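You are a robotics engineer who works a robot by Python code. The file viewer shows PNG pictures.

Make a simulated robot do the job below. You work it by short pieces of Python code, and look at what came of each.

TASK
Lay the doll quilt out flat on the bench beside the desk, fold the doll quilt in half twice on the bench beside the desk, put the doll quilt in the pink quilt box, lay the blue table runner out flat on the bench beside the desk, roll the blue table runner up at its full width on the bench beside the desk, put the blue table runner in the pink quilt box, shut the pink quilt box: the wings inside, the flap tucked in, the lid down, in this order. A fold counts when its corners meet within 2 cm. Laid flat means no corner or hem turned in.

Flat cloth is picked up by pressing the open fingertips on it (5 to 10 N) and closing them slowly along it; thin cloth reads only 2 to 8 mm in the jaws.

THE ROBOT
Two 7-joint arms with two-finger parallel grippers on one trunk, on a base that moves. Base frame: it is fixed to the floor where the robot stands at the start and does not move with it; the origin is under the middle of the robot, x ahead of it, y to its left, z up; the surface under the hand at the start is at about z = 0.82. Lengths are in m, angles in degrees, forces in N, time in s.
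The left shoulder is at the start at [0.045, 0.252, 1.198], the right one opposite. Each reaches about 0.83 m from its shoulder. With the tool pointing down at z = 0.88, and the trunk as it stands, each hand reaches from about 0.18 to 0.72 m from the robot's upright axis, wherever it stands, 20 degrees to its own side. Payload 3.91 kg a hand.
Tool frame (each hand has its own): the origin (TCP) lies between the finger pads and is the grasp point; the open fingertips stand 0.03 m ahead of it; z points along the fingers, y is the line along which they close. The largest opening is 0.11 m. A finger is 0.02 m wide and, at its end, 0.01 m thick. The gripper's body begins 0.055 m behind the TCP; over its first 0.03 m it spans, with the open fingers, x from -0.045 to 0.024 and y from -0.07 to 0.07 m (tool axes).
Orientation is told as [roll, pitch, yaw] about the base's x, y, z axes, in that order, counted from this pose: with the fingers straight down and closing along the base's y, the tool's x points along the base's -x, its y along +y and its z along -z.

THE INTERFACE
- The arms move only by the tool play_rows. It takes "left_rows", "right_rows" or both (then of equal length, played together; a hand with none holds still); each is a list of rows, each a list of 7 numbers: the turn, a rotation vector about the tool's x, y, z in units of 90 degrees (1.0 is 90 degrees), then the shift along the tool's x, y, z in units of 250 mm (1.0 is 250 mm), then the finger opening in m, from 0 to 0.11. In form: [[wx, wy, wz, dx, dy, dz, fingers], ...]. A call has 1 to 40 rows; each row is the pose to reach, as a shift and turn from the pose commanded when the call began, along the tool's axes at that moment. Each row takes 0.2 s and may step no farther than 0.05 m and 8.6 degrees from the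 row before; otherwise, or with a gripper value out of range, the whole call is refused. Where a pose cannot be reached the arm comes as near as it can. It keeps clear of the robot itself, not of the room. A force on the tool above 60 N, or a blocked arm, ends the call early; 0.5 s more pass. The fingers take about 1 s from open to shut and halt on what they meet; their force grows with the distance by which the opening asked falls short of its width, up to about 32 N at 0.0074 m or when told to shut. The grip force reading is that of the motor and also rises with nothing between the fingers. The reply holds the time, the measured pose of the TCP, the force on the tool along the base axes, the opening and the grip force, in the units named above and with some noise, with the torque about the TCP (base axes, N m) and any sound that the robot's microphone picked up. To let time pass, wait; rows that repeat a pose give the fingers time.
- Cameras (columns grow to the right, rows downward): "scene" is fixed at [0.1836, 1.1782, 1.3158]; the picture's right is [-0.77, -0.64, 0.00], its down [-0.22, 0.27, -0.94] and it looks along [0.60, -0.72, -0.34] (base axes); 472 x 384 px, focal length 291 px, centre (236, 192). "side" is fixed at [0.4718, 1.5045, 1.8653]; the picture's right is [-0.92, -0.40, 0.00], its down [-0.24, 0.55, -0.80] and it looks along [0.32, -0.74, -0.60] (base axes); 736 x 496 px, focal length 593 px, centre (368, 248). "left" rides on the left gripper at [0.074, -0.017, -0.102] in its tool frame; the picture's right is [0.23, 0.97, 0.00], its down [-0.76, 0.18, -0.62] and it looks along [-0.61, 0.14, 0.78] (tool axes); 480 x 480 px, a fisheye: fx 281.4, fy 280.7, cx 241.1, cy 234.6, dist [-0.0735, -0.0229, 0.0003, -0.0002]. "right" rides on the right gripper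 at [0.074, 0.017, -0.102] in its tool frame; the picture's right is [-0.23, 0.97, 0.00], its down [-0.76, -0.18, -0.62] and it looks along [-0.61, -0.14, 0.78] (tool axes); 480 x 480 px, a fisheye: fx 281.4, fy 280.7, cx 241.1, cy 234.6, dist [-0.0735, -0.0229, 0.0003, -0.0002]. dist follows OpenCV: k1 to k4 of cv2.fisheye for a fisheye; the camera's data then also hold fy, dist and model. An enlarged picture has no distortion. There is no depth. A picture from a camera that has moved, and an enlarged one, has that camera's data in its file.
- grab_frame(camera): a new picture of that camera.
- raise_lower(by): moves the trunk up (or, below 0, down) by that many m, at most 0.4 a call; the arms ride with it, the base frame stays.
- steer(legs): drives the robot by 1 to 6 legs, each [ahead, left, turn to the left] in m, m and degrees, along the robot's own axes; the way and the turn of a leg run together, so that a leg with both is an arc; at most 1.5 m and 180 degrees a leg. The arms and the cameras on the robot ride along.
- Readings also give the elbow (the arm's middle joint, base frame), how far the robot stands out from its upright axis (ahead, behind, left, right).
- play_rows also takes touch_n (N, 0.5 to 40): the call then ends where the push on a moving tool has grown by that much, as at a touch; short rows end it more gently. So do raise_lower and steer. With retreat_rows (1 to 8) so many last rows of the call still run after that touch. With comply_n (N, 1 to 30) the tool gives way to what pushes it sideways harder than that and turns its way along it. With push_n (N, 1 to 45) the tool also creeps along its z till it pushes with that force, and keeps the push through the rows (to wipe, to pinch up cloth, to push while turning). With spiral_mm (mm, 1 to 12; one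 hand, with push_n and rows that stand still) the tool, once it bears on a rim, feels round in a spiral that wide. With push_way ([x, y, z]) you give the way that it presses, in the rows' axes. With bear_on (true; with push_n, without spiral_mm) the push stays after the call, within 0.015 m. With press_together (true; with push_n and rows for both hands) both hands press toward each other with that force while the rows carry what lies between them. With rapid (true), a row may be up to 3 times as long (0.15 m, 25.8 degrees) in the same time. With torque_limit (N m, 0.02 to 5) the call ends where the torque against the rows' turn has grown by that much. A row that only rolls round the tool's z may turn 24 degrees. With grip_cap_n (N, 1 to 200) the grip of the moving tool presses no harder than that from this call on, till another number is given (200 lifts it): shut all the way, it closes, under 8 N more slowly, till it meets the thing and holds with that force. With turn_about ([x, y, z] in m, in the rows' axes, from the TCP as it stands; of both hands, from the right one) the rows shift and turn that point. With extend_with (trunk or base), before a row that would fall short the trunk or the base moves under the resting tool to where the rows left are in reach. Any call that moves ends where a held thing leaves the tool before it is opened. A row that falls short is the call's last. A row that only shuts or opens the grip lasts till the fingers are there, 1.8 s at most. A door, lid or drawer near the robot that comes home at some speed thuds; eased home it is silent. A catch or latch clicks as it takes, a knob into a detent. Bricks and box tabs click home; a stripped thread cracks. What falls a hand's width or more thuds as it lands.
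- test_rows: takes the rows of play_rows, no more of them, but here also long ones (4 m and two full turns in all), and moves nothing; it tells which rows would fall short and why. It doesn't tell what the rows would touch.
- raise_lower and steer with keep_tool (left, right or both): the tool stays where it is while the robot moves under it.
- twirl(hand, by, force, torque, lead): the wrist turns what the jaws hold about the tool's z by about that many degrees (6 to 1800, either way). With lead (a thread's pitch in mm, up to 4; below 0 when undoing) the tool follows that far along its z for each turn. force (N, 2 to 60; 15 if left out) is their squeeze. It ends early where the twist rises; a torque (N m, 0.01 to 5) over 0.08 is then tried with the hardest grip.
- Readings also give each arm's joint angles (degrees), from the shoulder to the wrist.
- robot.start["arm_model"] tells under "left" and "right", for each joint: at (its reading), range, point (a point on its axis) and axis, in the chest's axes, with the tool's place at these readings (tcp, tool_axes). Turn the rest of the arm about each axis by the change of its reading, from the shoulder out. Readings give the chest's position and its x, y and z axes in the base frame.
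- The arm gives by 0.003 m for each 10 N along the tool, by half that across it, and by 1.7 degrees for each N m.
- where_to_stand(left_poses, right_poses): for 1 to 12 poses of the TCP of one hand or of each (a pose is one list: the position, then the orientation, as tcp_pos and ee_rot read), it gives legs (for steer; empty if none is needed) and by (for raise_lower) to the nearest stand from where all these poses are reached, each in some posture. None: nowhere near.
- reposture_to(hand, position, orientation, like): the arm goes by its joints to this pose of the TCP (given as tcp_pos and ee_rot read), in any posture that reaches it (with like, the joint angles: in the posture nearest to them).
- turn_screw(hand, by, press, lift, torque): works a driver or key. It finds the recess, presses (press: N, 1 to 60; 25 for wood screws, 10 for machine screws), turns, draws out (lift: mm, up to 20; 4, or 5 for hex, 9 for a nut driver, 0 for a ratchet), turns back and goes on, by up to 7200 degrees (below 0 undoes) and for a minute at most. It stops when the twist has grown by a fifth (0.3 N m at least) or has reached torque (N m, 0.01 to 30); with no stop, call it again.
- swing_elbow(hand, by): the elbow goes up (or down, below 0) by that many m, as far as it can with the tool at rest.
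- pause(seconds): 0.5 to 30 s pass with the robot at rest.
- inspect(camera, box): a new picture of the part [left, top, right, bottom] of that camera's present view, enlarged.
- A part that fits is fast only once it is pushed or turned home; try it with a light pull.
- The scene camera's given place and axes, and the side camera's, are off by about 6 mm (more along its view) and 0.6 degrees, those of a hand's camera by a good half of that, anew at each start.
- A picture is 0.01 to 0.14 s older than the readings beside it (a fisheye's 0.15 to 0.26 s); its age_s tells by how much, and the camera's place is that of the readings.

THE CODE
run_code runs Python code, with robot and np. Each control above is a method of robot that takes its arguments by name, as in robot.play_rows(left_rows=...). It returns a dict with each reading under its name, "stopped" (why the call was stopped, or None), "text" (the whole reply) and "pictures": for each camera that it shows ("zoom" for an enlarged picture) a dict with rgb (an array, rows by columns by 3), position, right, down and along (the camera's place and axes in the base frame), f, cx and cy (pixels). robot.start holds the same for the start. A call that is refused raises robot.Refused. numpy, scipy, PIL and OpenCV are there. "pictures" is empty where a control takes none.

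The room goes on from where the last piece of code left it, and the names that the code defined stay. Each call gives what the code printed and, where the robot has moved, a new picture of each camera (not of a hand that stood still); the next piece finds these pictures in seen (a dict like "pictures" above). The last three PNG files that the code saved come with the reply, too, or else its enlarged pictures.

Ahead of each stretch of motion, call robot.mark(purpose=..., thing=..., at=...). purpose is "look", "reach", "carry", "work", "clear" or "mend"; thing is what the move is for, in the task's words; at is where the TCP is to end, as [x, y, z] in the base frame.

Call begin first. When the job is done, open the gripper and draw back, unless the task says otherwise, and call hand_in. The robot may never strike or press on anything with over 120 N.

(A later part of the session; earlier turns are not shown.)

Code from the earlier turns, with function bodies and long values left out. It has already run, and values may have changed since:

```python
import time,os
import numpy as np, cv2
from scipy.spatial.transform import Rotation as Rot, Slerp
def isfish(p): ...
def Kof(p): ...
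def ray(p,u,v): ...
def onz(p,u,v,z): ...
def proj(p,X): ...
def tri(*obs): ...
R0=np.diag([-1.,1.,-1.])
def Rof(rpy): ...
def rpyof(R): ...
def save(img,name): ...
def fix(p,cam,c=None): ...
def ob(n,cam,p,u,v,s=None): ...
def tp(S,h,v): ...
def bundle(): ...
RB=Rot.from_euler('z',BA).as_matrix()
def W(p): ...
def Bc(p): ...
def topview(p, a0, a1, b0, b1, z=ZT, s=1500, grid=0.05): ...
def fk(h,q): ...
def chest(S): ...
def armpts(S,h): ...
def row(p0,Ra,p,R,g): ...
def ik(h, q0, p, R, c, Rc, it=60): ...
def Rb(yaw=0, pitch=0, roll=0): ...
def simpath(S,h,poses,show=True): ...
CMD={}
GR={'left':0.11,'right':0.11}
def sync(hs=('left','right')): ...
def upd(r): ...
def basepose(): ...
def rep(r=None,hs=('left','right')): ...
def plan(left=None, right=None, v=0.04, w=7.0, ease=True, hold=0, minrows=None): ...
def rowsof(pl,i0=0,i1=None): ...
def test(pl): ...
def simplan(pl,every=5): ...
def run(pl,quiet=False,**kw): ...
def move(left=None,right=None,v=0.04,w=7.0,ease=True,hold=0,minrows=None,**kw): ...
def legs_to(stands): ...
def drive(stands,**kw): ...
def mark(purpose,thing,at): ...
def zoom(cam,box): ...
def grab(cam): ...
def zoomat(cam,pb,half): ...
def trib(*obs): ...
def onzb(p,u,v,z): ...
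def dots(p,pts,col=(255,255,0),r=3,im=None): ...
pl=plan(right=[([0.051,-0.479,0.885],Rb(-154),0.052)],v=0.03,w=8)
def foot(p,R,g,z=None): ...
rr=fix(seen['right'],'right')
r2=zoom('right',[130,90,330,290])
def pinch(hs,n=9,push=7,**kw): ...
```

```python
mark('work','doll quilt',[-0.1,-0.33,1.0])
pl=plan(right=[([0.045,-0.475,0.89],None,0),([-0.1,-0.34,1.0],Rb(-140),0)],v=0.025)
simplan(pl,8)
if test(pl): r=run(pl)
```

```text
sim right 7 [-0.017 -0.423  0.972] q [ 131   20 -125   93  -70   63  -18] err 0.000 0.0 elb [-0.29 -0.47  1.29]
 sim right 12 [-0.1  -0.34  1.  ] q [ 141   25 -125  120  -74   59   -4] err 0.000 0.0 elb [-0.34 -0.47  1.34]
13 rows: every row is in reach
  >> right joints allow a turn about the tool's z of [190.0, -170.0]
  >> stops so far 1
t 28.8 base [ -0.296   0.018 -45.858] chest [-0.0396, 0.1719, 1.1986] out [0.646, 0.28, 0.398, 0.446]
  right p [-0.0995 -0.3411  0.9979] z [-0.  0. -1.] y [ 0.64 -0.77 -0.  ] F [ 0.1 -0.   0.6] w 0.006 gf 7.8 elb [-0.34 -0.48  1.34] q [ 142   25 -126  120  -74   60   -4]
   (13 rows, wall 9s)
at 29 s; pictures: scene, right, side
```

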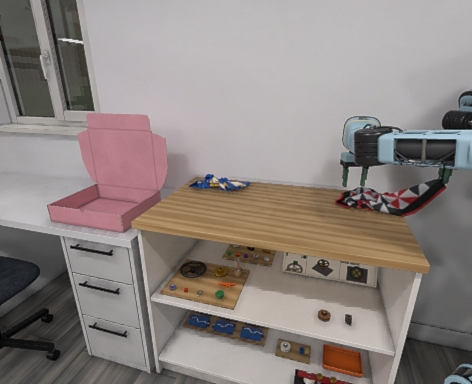

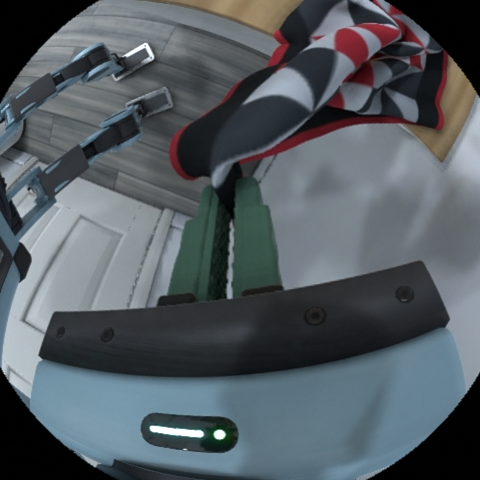

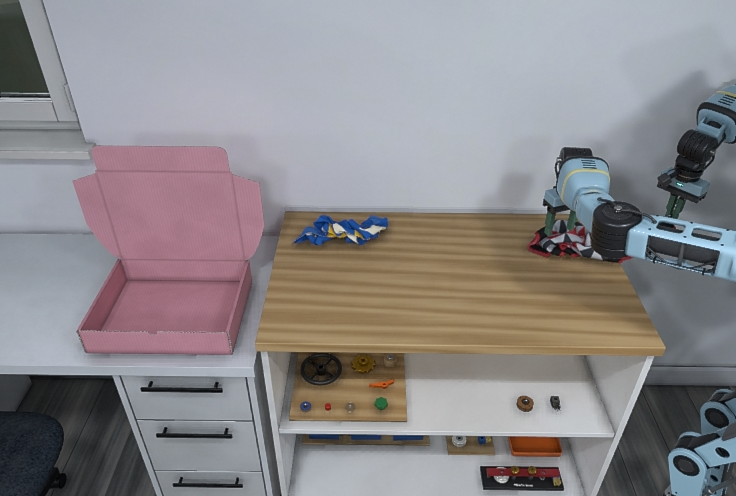

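```python
l2=zoom('left',[20,40,280,300]); c2=zoom('scene',[325,150,455,250]); s2=zoom('side',[510,190,650,290])
```

```text
at 29 s; pictures: 063_zoom.png, 064_zoom.png, 065_zoom.png
```

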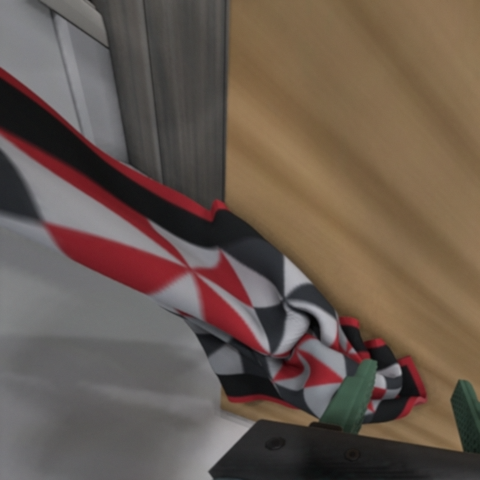

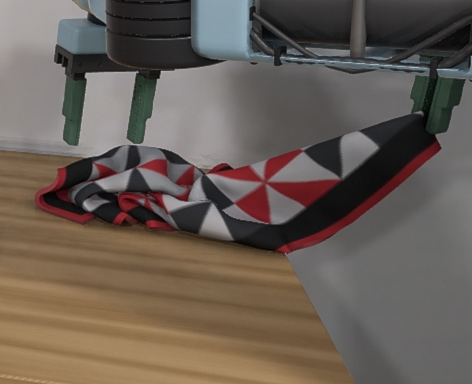

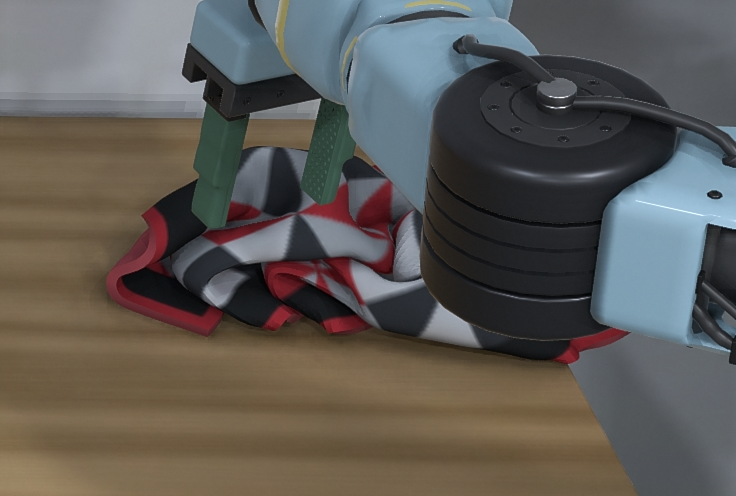

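```python
r3=zoom('right',[340,0,480,170]); l3=zoom('left',[20,130,160,270])
save(np.hstack([r3['rgb'],l3['rgb']]),'u.png')
lf=grab('left')
save(topview(lf,-0.08,.32,-.62,-.28,0.826,2500,0.05),'t.png')
```

```text
at 29 s; pictures: u.png, t.png
```

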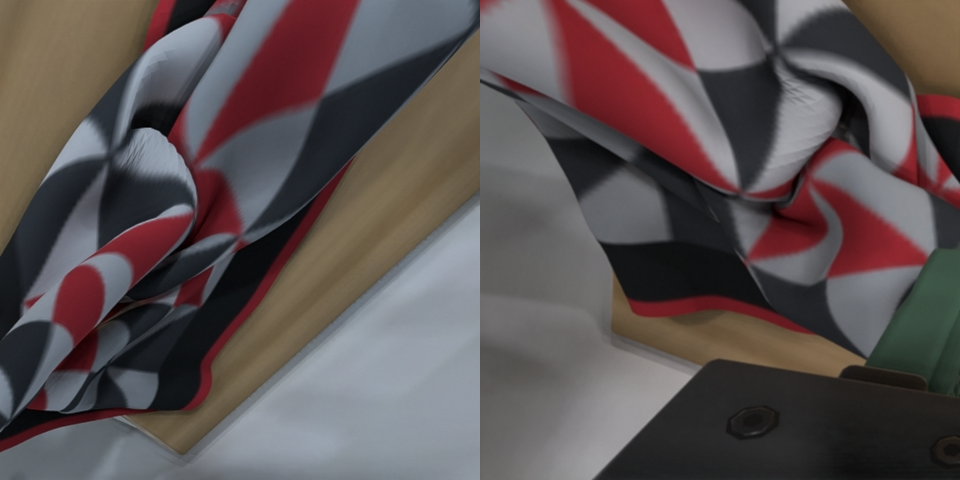

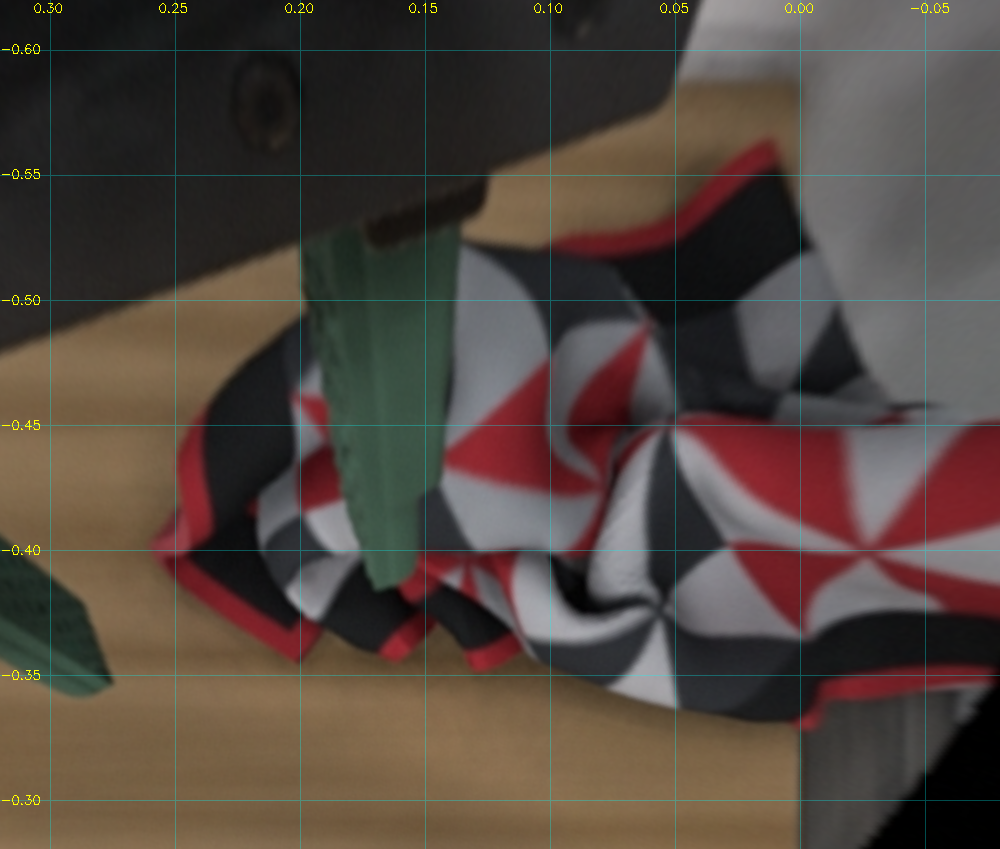

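```python
l4=zoom('left',[170,120,300,250])
print('B tip',onzb(lf,0,0,0.826) if 0 else '')
save(topview(l4,0.16,.30,-.46,-.32,0.826,5000,0.02),'t.png')
mark('reach','doll quilt',[0.229,-0.384,0.853])
pl=plan(left=[([0.229,-0.378,0.905],Rb(-129),0.046)],v=0.03,w=8)
if test(pl): r=run(pl)
```

```text
B tip 
10 rows: every row is in reach
  >> left joints allow a turn about the tool's z of [120.0, -220.0]
  >> stops so far 1
t 32.0 base [ -0.296   0.018 -45.858] chest [-0.0412, 0.1729, 1.2033] out [0.705, 0.28, 0.313, 0.445]
  left p [ 0.2284 -0.3766  0.9055] z [-0.  0. -1.] y [ 0.77 -0.63 -0.  ] F [-0.4  0.1  0.1] w 0.0454 gf 0.1 elb [ 0.14 -0.09  1.13] q [ 99   3 -85  35  80 -84 -51]
   (10 rows, wall 8s)
at 32 s; pictures: scene, left, side, t.png
```

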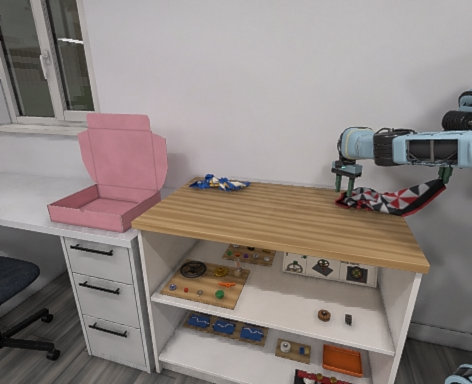

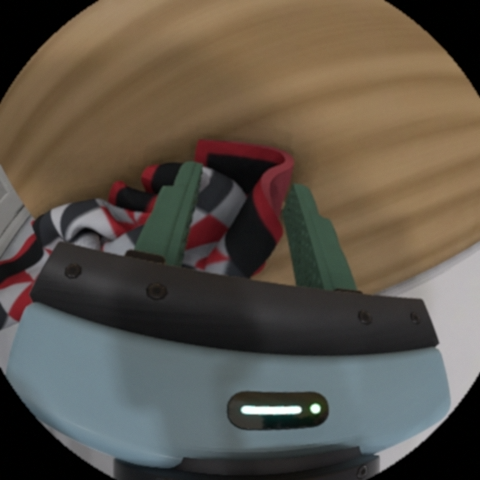

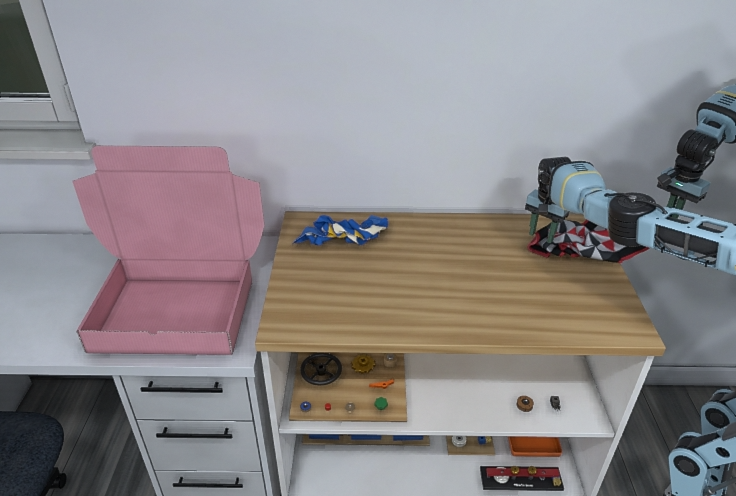

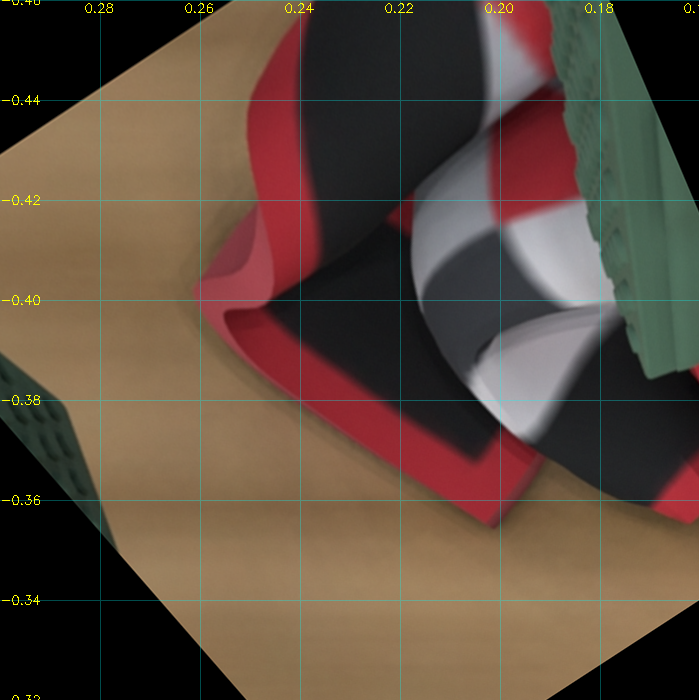

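```python
l5=zoom('left',[180,110,320,250])
Rl=Rb(-125)
save(dots(l5,foot([0.2205,-0.3795,0.853],Rl,.043,0.826)),'t.png')
save(dots(l4,foot([0.2205,-0.3795,0.853],Rl,.043,0.826)),'u.png')
```

```text
at 32 s; pictures: t.png, u.png
```

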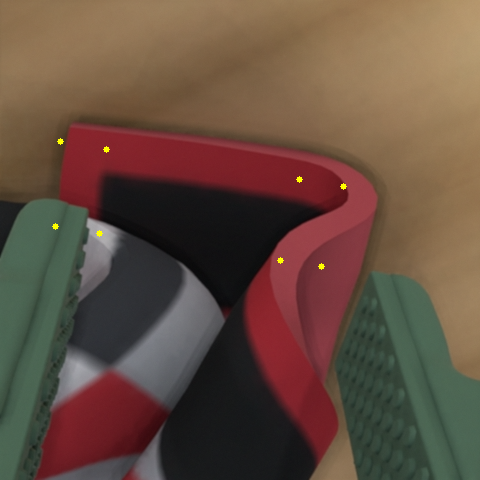

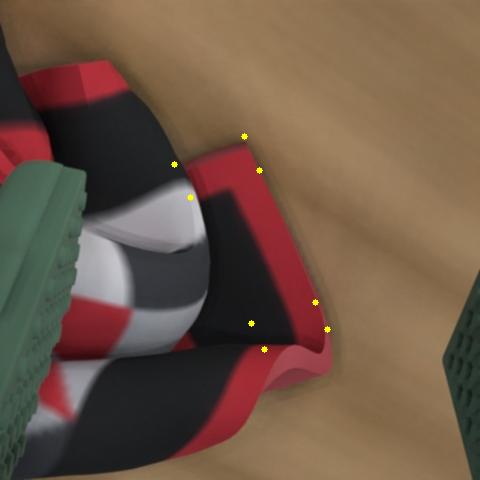

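```python
r=move(left=[([0.228,-0.364,0.875],Rl,0.042),([0.2225,-0.3755,0.860],None,None)],v=0.015,quiet=True)
r=move(left=[([0.222,-0.376,0.848],None,None)],v=0.004,ease=False,touch_n=4)
l6=zoom('left',[160,100,340,280])
```

```text
STOPPED: stopped in row 4 (left hand): the force on the tool changed by as much as was asked; the commanded pose now lies on the row's line, as far along as the tool got
  >> left joints allow a turn about the tool's z of [120.0, -220.0]
  >> stops so far 1
  >> stopped in row 4 (left hand) the force on the tool changed by as much as was asked; the commanded pose now lies on the row's line, as far along as the tool got
t 35.3 base [ -0.296   0.018 -45.858] chest [-0.0416, 0.173, 1.2033] out [0.7, 0.28, 0.308, 0.445]
  left p [ 0.223  -0.3755  0.8568] z [-0.  0. -1.] y [ 0.82 -0.57 -0.  ] F [-0.  -0.1  2.7] w 0.0413 gf 0.1 elb [ 0.12 -0.09  1.11] q [ 95   0 -84  31  77 -80 -48]
   (4 rows, wall 5s)
at 35 s; pictures: scene, left, side, 076_zoom.png
```

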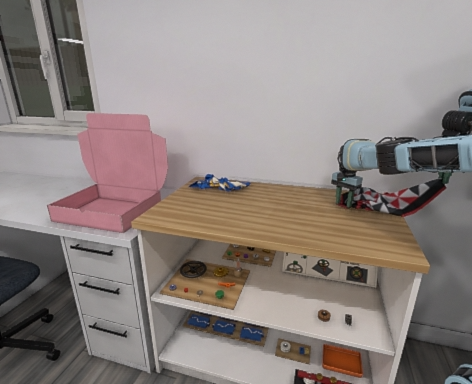

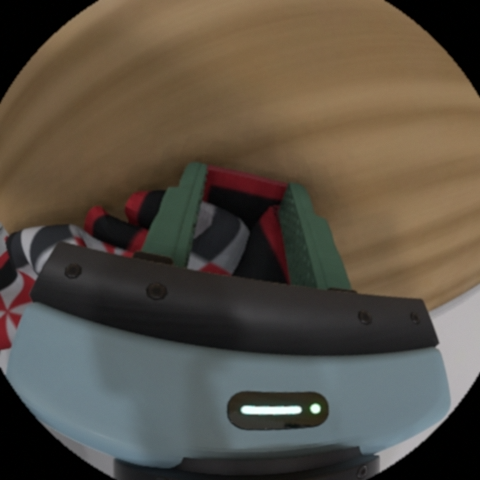

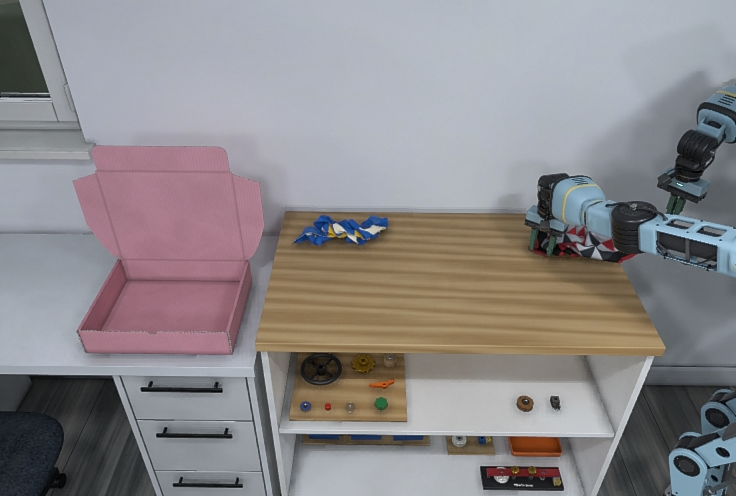

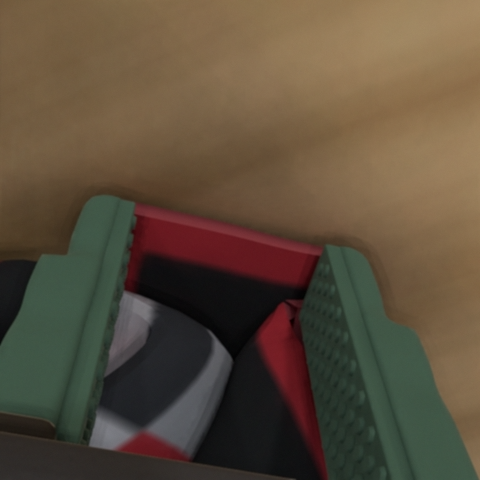

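```python
s3=zoom('side',[515,220,585,267]); c3=zoom('scene',[325,180,380,225])
```

```text
at 35 s; pictures: 078_zoom.png, 079_zoom.png
```

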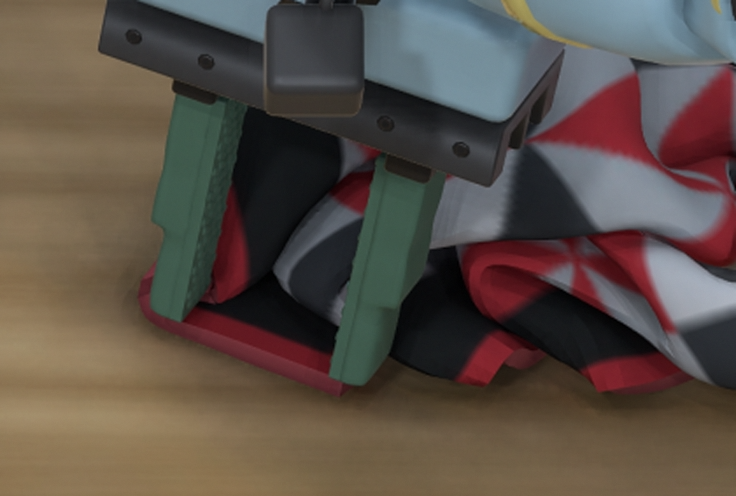

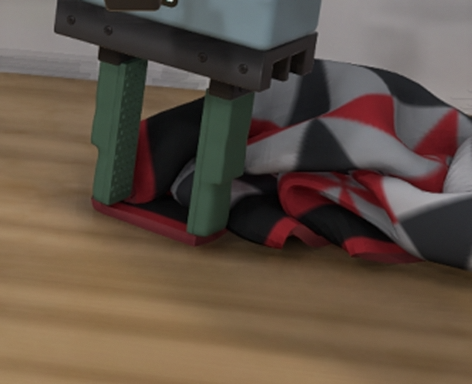

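```python
mark('mend','doll quilt',[0.2205,-0.372,0.853])
e1=np.array([np.cos(np.radians(-35)),np.sin(np.radians(-35)),0]); eo=np.array([np.cos(np.radians(55)),np.sin(np.radians(55)),0])
c0=np.array([0.2225,-0.3757,0.0])
r=move(left=[(c0+[0,0,.864]+.006*eo-.004*e1,None,None),(c0+[0,0,.864]+.014*eo-.014*e1,None,None),(c0+[0,0,.859]+.003*eo-.012*e1,None,None),(c0+[0,0,.858]+.002*eo-.003*e1,None,None)],v=0.008,minrows=1.5)
s3=zoom('side',[515,220,585,267]); l6=zoom('left',[160,100,340,280])
```

```text
>> left joints allow a turn about the tool's z of [120.0, -220.0]
  >> stops so far 1
t 37.5 base [ -0.296   0.018 -45.858] chest [-0.0413, 0.173, 1.2033] out [0.696, 0.28, 0.312, 0.445]
  left p [ 0.2198 -0.3708  0.8578] z [-0.  0. -1.] y [ 0.82 -0.57 -0.01] F [-0.5  0.   0.5] w 0.0413 gf 0.0 elb [ 0.13 -0.08  1.1 ] q [ 94   2 -84  35  77 -80 -46]
   (9 rows, wall 8s)
at 37 s; pictures: scene, left, side, 081_zoom.png, 082_zoom.png
```

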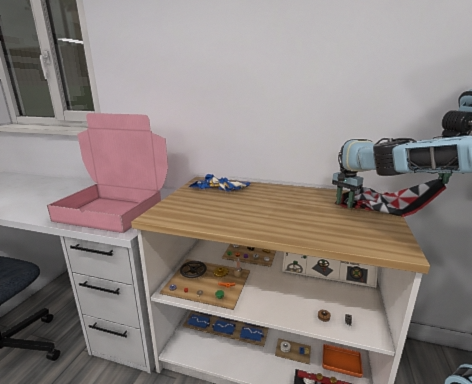

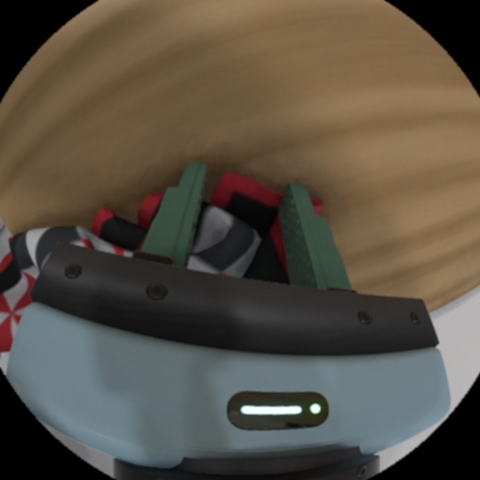

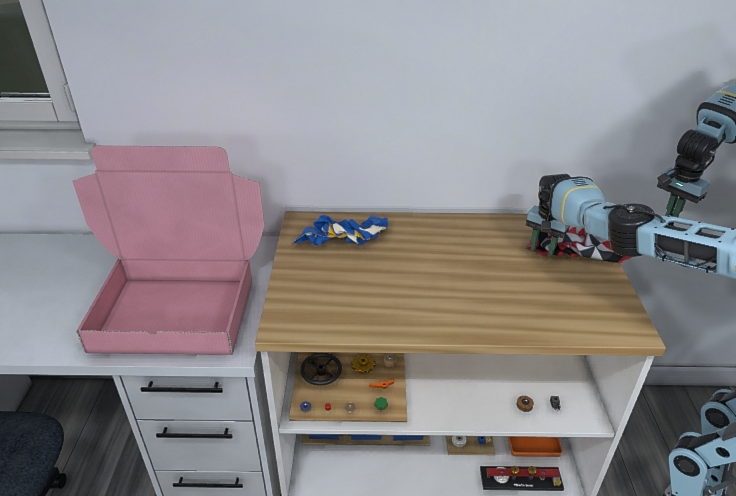

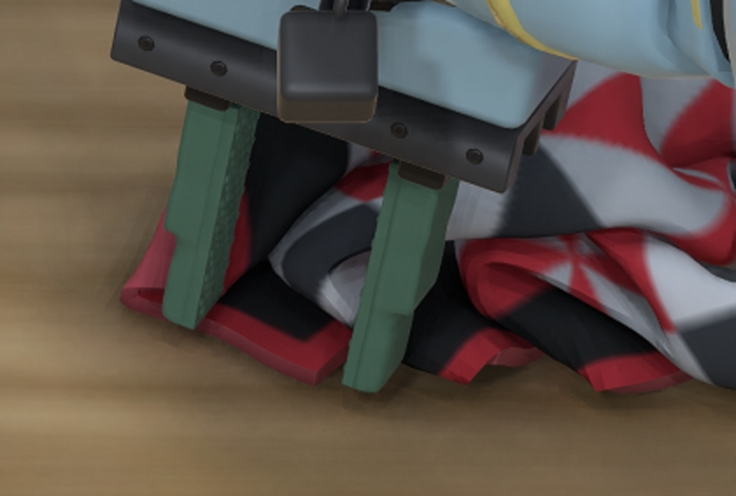

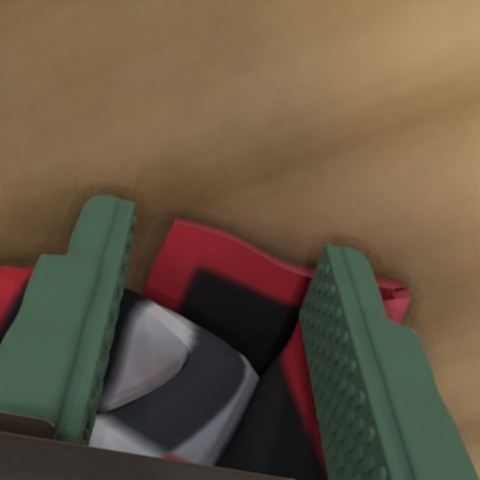

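```python
print(trib((s3,316,372),(l6,177,219)))
mark('reach','doll quilt',[0.2195,-0.373,0.852])
r=pinch(['left'],n=4)
s3=zoom('side',[515,220,585,267]); l6=zoom('left',[160,100,340,280])
```

```text
(array([ 0.213 , -0.3567,  0.8296]), array([0.2, 0.2]))
  >> left joints allow a turn about the tool's z of [120.0, -220.0]
  >> stops so far 1
t 40.6 base [ -0.296   0.018 -45.858] chest [-0.0417, 0.1731, 1.2033] out [0.697, 0.28, 0.312, 0.445]
  left p [ 0.2215 -0.3726  0.8548] z [ 0.01 -0.   -1.  ] y [ 0.82 -0.57  0.01] F [0.9 0.7 7.3] w 0.0044 gf 19.0 elb [ 0.13 -0.08  1.11] q [ 94   2 -84  34  76 -79 -46]
wall 10
at 41 s; pictures: scene, left, side, 085_zoom.png, 086_zoom.png
```

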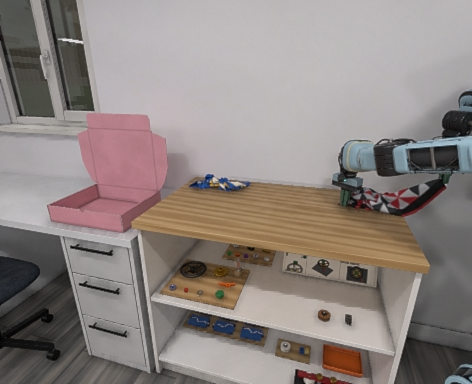

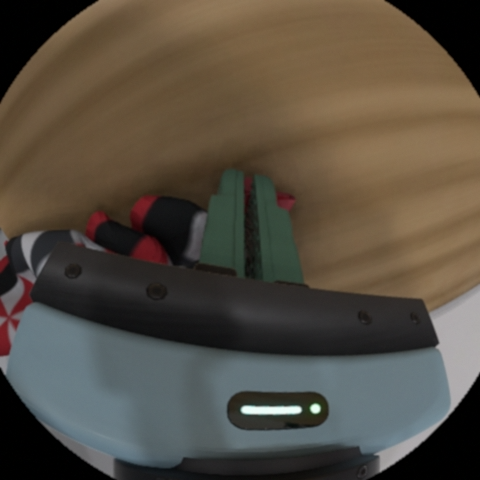

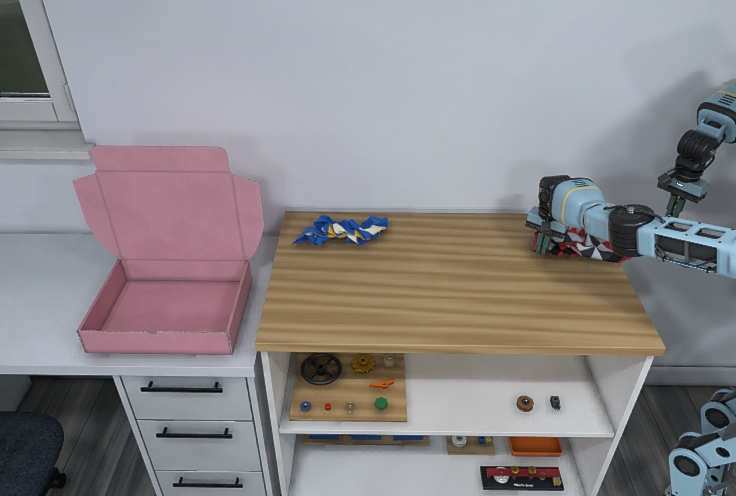

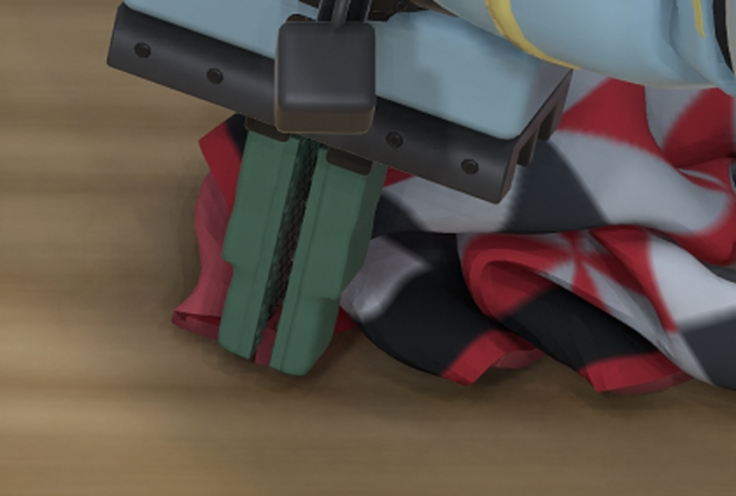

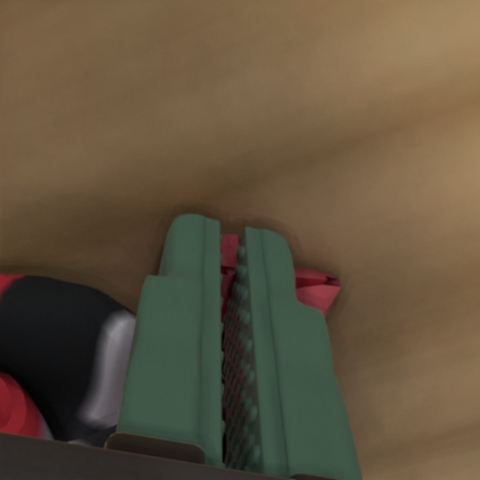

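```python
mark('work','doll quilt',[0.25,-0.31,0.93])
r=move(left=[([0.224,-0.368,0.875],None,0),([0.25,-0.31,0.93],None,0)],v=0.02)
s3=zoom('side',[495,195,605,270]); c3=zoom('scene',[305,165,385,230]); l6=zoom('left',[100,90,380,370])
```

```text
>> left joints allow a turn about the tool's z of [130.0, -210.0]
  >> stops so far 1
t 42.5 base [ -0.296   0.018 -45.858] chest [-0.0412, 0.1731, 1.2033] out [0.672, 0.28, 0.414, 0.445]
  left p [ 0.249  -0.3091  0.9272] z [ 0. -0. -1.] y [ 0.82 -0.57  0.  ] F [-0.2 -0.2  0. ] w 0.0038 gf 32.2 elb [ 0.2  -0.    1.13] q [ 97  20 -80  62  77 -89 -38]
   (8 rows, wall 5s)
at 43 s; pictures: scene, left, side, 089_zoom.png, 090_zoom.png, 091_zoom.png
```

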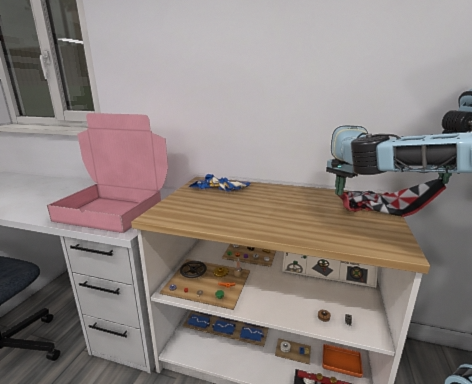

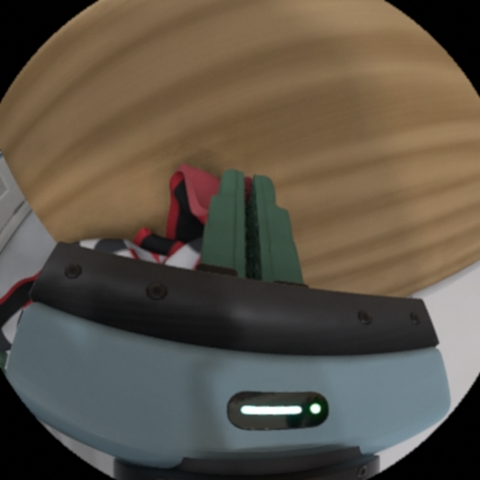

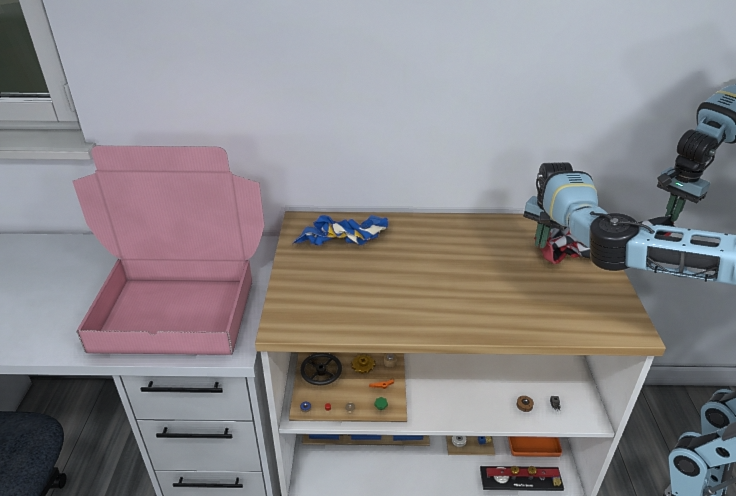

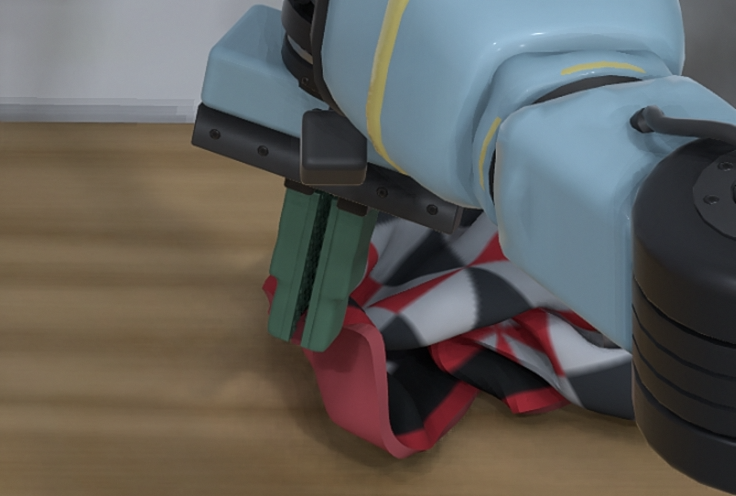

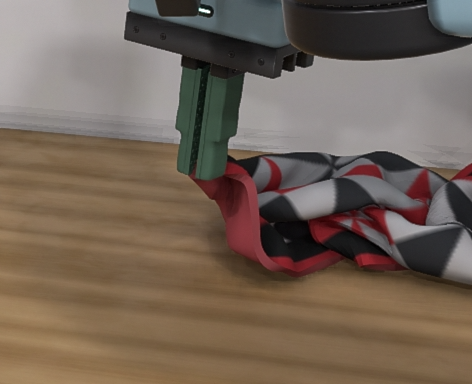

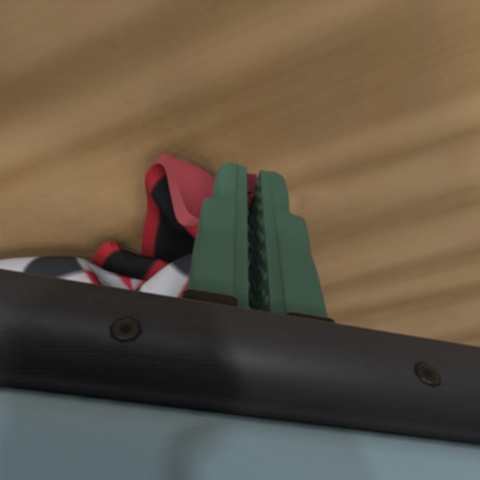

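```python
def Rt(yaw,tdir=0,tilt=0):
    ax=np.array([np.sin(np.radians(tdir)),-np.cos(np.radians(tdir)),0])
    return RB@Rot.from_rotvec(ax*np.radians(tilt)).as_matrix()@Rot.from_euler('z',yaw,degrees=True).as_matrix()@R0
print((RB.T@Rt(-180,-90,30))[:,2])
mark('work','doll quilt',[0.29,-0.22,1.25])
pl=plan(left=[([0.28,-0.25,1.08],Rt(-155,-70,12),0),([0.29,-0.22,1.26],Rt(-175,-70,35),0)],right=[([-0.1,-0.31,1.1],Rt(-155,-70,12),0),([-0.1,-0.28,1.26],Rt(-170,-70,35),0)],v=0.025)
simplan(pl,6)
test(pl)
```

```text
[ 0.    -0.5   -0.866]
 sim left 5 [ 0.275 -0.261  1.043] q [105  35 -76  82  80 -92 -57] err 0.000 0.0 elb [0.24 0.07 1.18]
 sim left 11 [ 0.288 -0.229  1.184] q [114  45 -68  92  83 -91 -74] err 0.000 0.0 elb [0.25 0.13 1.23]
 sim left 15 [ 0.29 -0.22  1.26] q [119  47 -64  92  84 -90 -83] err 0.000 0.0 elb [0.25 0.14 1.25]
 sim right 5 [-0.1   -0.317  1.072] q [ 153   22 -122  125  -71   63   14] err 0.000 0.0 elb [-0.34 -0.44  1.4 ]
 sim right 11 [-0.1   -0.292  1.187] q [ 170   18 -114  124  -65   72   29] err 0.000 0.0 elb [-0.37 -0.37  1.47]
 sim right 15 [-0.1  -0.28  1.26] q [ 170   18 -102  119  -67   89   36] err 0.000 0.0 elb [-0.38 -0.36  1.47]
16 rows: right hand would fall short: row 14, 15, 16 (row 14: the arm would meet the robot's body; short by 0.012 m and 2.0 degrees; the last pose is in reach with the trunk moved by 0.05 m; with extend_with the robot looks for a place from which the rows are in reach)
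at 43 s; pictures: scene, side
```

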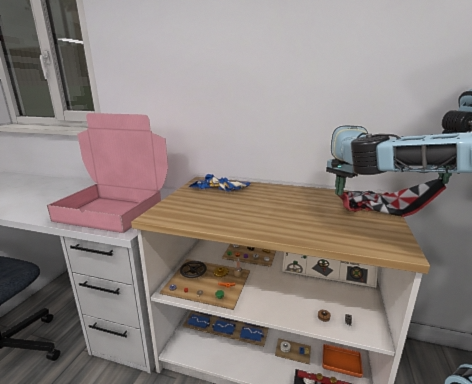

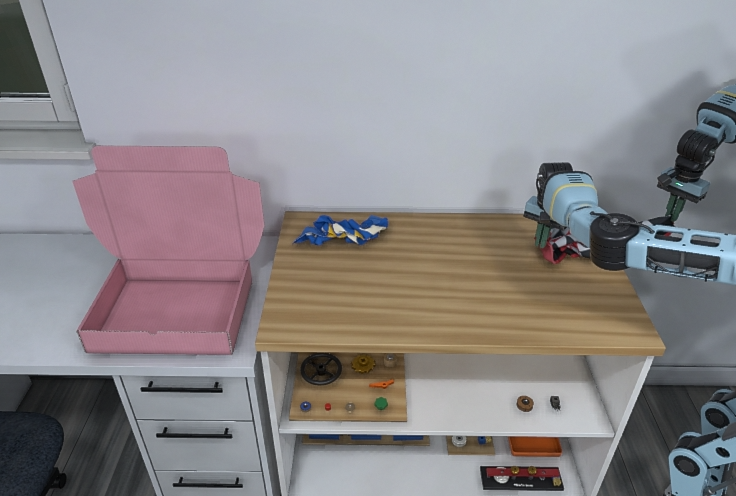

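```python
mark('work','doll quilt',[0.31,-0.23,1.26])
pl=plan(left=[([0.29,-0.25,1.08],Rt(-150,-70,12),0),([0.31,-0.23,1.26],Rt(-165,-70,35),0)],right=[([-0.08,-0.35,1.1],Rt(-150,-70,12),0),([-0.06,-0.37,1.26],Rt(-160,-70,35),0)],v=0.025)
simplan(pl,6)
if test(pl): r=run(pl)
```

```text
sim left 5 [ 0.283 -0.26   1.042] q [105  35 -76  80  80 -92 -54] err 0.000 0.0 elb [0.24 0.07 1.18]
 sim left 11 [ 0.304 -0.234  1.183] q [114  44 -68  88  83 -91 -70] err 0.000 0.0 elb [0.25 0.12 1.23]
 sim left 15 [ 0.31 -0.23  1.26] q [119  45 -64  87  84 -89 -77] err 0.000 0.0 elb [0.25 0.13 1.25]
 sim right 5 [-0.085 -0.347  1.072] q [ 151   23 -123  120  -71   64    4] err 0.000 0.0 elb [-0.35 -0.45  1.39]
 sim right 11 [-0.068 -0.36   1.186] q [ 165   20 -119  116  -70   73   11] err 0.000 0.0 elb [-0.37 -0.4   1.45]
 sim right 15 [-0.06 -0.37  1.26] q [ 169   20 -115  110  -73   81   12] err 0.000 0.0 elb [-0.38 -0.38  1.47]
16 rows: every row is in reach
  >> left joints allow a turn about the tool's z of [90.0, -250.0]
  >> right joints allow a turn about the tool's z of [10.0, -180.0]
  >> stops so far 1
t 46.9 base [ -0.296   0.018 -45.858] chest [-0.0414, 0.1725, 1.2041] out [0.629, 0.28, 0.546, 0.421]
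  left p [ 0.3139 -0.2315  1.2558] z [ 0.19 -0.54 -0.82] y [ 0.19 -0.8   0.57] F [ 0.1 -0.   0.1] w 0.0038 gf 32.1 elb [0.25 0.13 1.25] q [119  45 -65  86  84 -88 -78]
  right p [-0.0605 -0.3712  1.2566] z [ 0.19 -0.54 -0.82] y [ 0.28 -0.77  0.57] F [-0.  -0.1  0.1] w 0.0061 gf 8.3 elb [-0.36 -0.43  1.41] q [154  24 -99 110 -83  96  15]
   (16 rows, wall 14s)
at 47 s; pictures: scene, right, left, side
```

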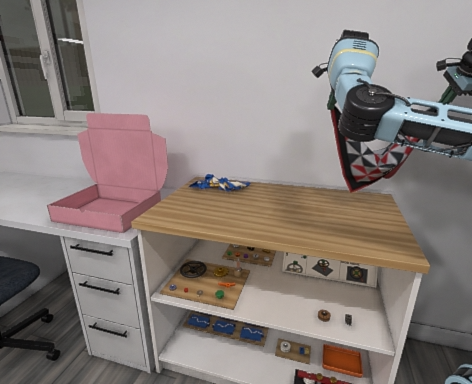

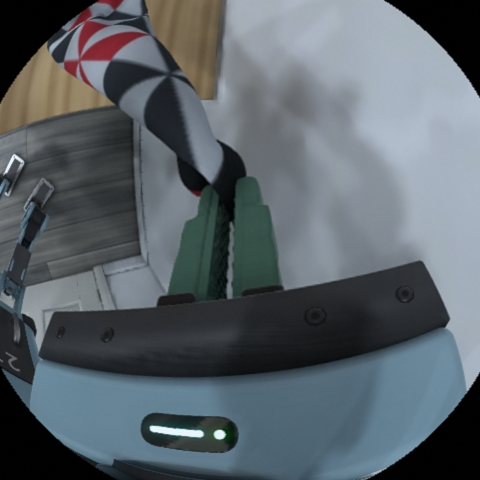

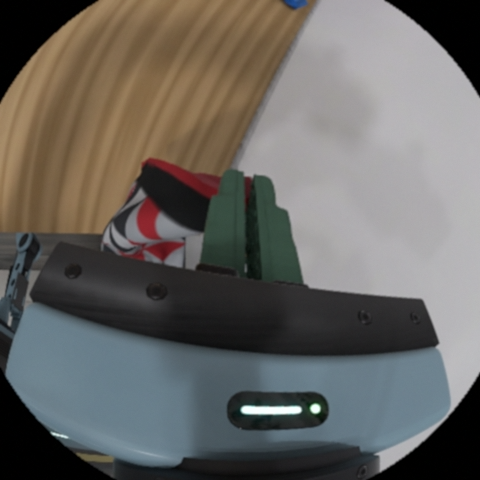

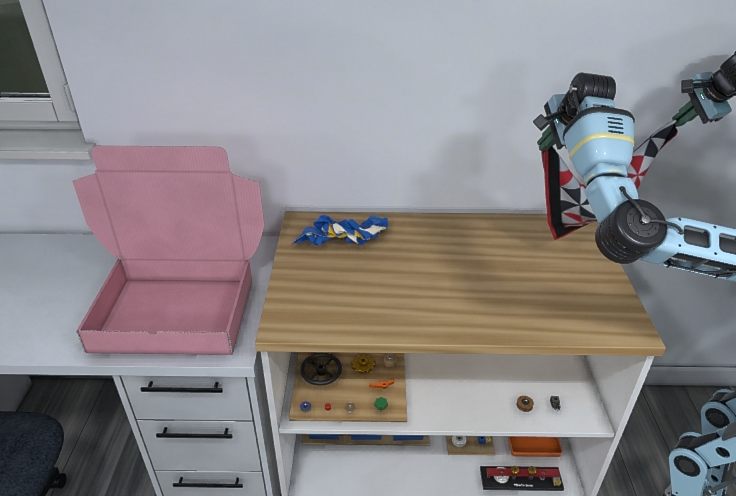

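```python
s4=zoom('side',[510,100,720,250]); c4=zoom('scene',[310,70,472,205]); r4=zoom('right',[20,0,270,230]); l4=zoom('left',[80,130,270,300])
save(s4['rgb'],'t.png'); save(cv2.resize(c4['rgb'],None,fx=1.5,fy=1.5,interpolation=cv2.INTER_CUBIC),'u.png'); save(np.hstack([r4['rgb'],l4['rgb']]),'v.png')
```

```text
at 48 s; pictures: t.png, u.png, v.png
```

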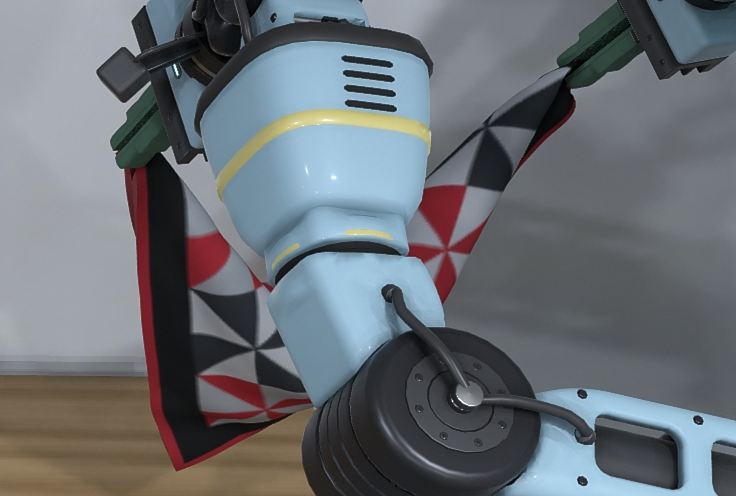

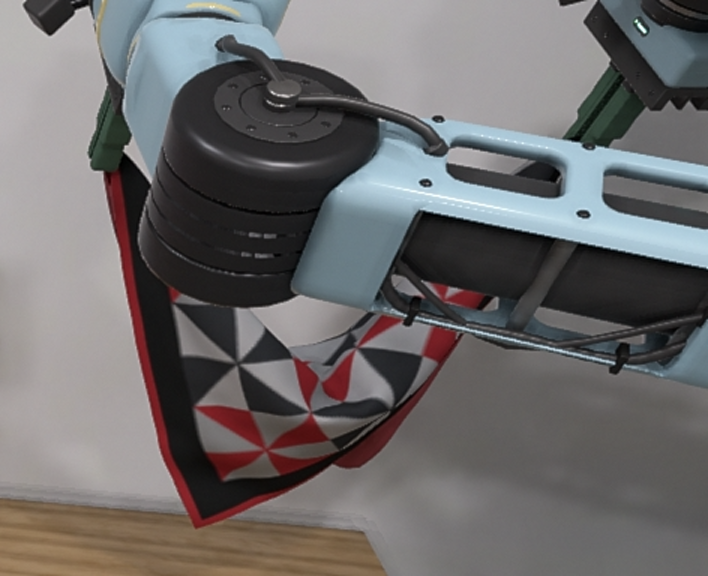

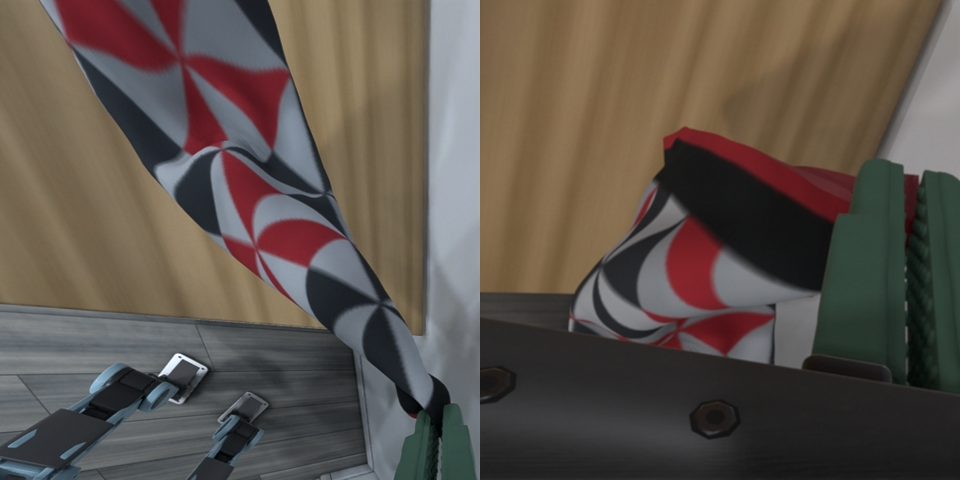

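```python
print('E',trib((s4,178,469),(c4,196/1.5,527/1.5)),'Btip',trib((s4,128,170),(c4,108/1.5,172/1.5)))
print('pinwheels',trib((s4,255,349),(c4,236/1.5,362/1.5)),trib((s4,267,412),(c4,264/1.5,451/1.5)))
mark('carry','doll quilt',[0.56,-0.31,1.256])
r=drive([(-0.245,0.235,-60),(0.0,0.335,-80),(0.30,0.30,-90)])
```

```text
E (array([ 0.2001, -0.3214,  0.903 ]), array([0.7, 0.7])) Btip (array([ 0.3144, -0.242 ,  1.2234]), array([2.2, 2.2]))
pinwheels (array([ 0.198 , -0.2317,  1.0791]), array([0.3, 0.3])) (array([ 0.1602, -0.2709,  0.9954]), array([1., 1.]))
legs [[-0.1429, 0.1714, -14.14], [-0.0102, 0.2658, -20.0], [0.0611, 0.2962, -10.0]]
  >> stops so far 1
t 57.1 base [  0.306   0.302 -89.958] chest [0.385, 0.6519, 1.2016] out [0.629, 0.28, 0.546, 0.42]
  left p [ 0.5674 -0.3004  1.2562] z [-0.24 -0.52 -0.82] y [-0.42 -0.71  0.57] F [-0.8  0.1 -0.8] w 0.0038 gf 31.5 elb [0.77 0.   1.25] q [120  45 -65  86  84 -89 -78]
  right p [ 0.2022 -0.1398  1.2561] z [-0.24 -0.52 -0.82] y [-0.33 -0.75  0.57] F [ 0.4 -0.2 -0.4] w 0.006 gf 8.3 elb [-0.06  0.01  1.4 ] q [151  24 -94 110 -85 101  16]
   wall 26s
at 57 s; pictures: scene, right, left, side
```

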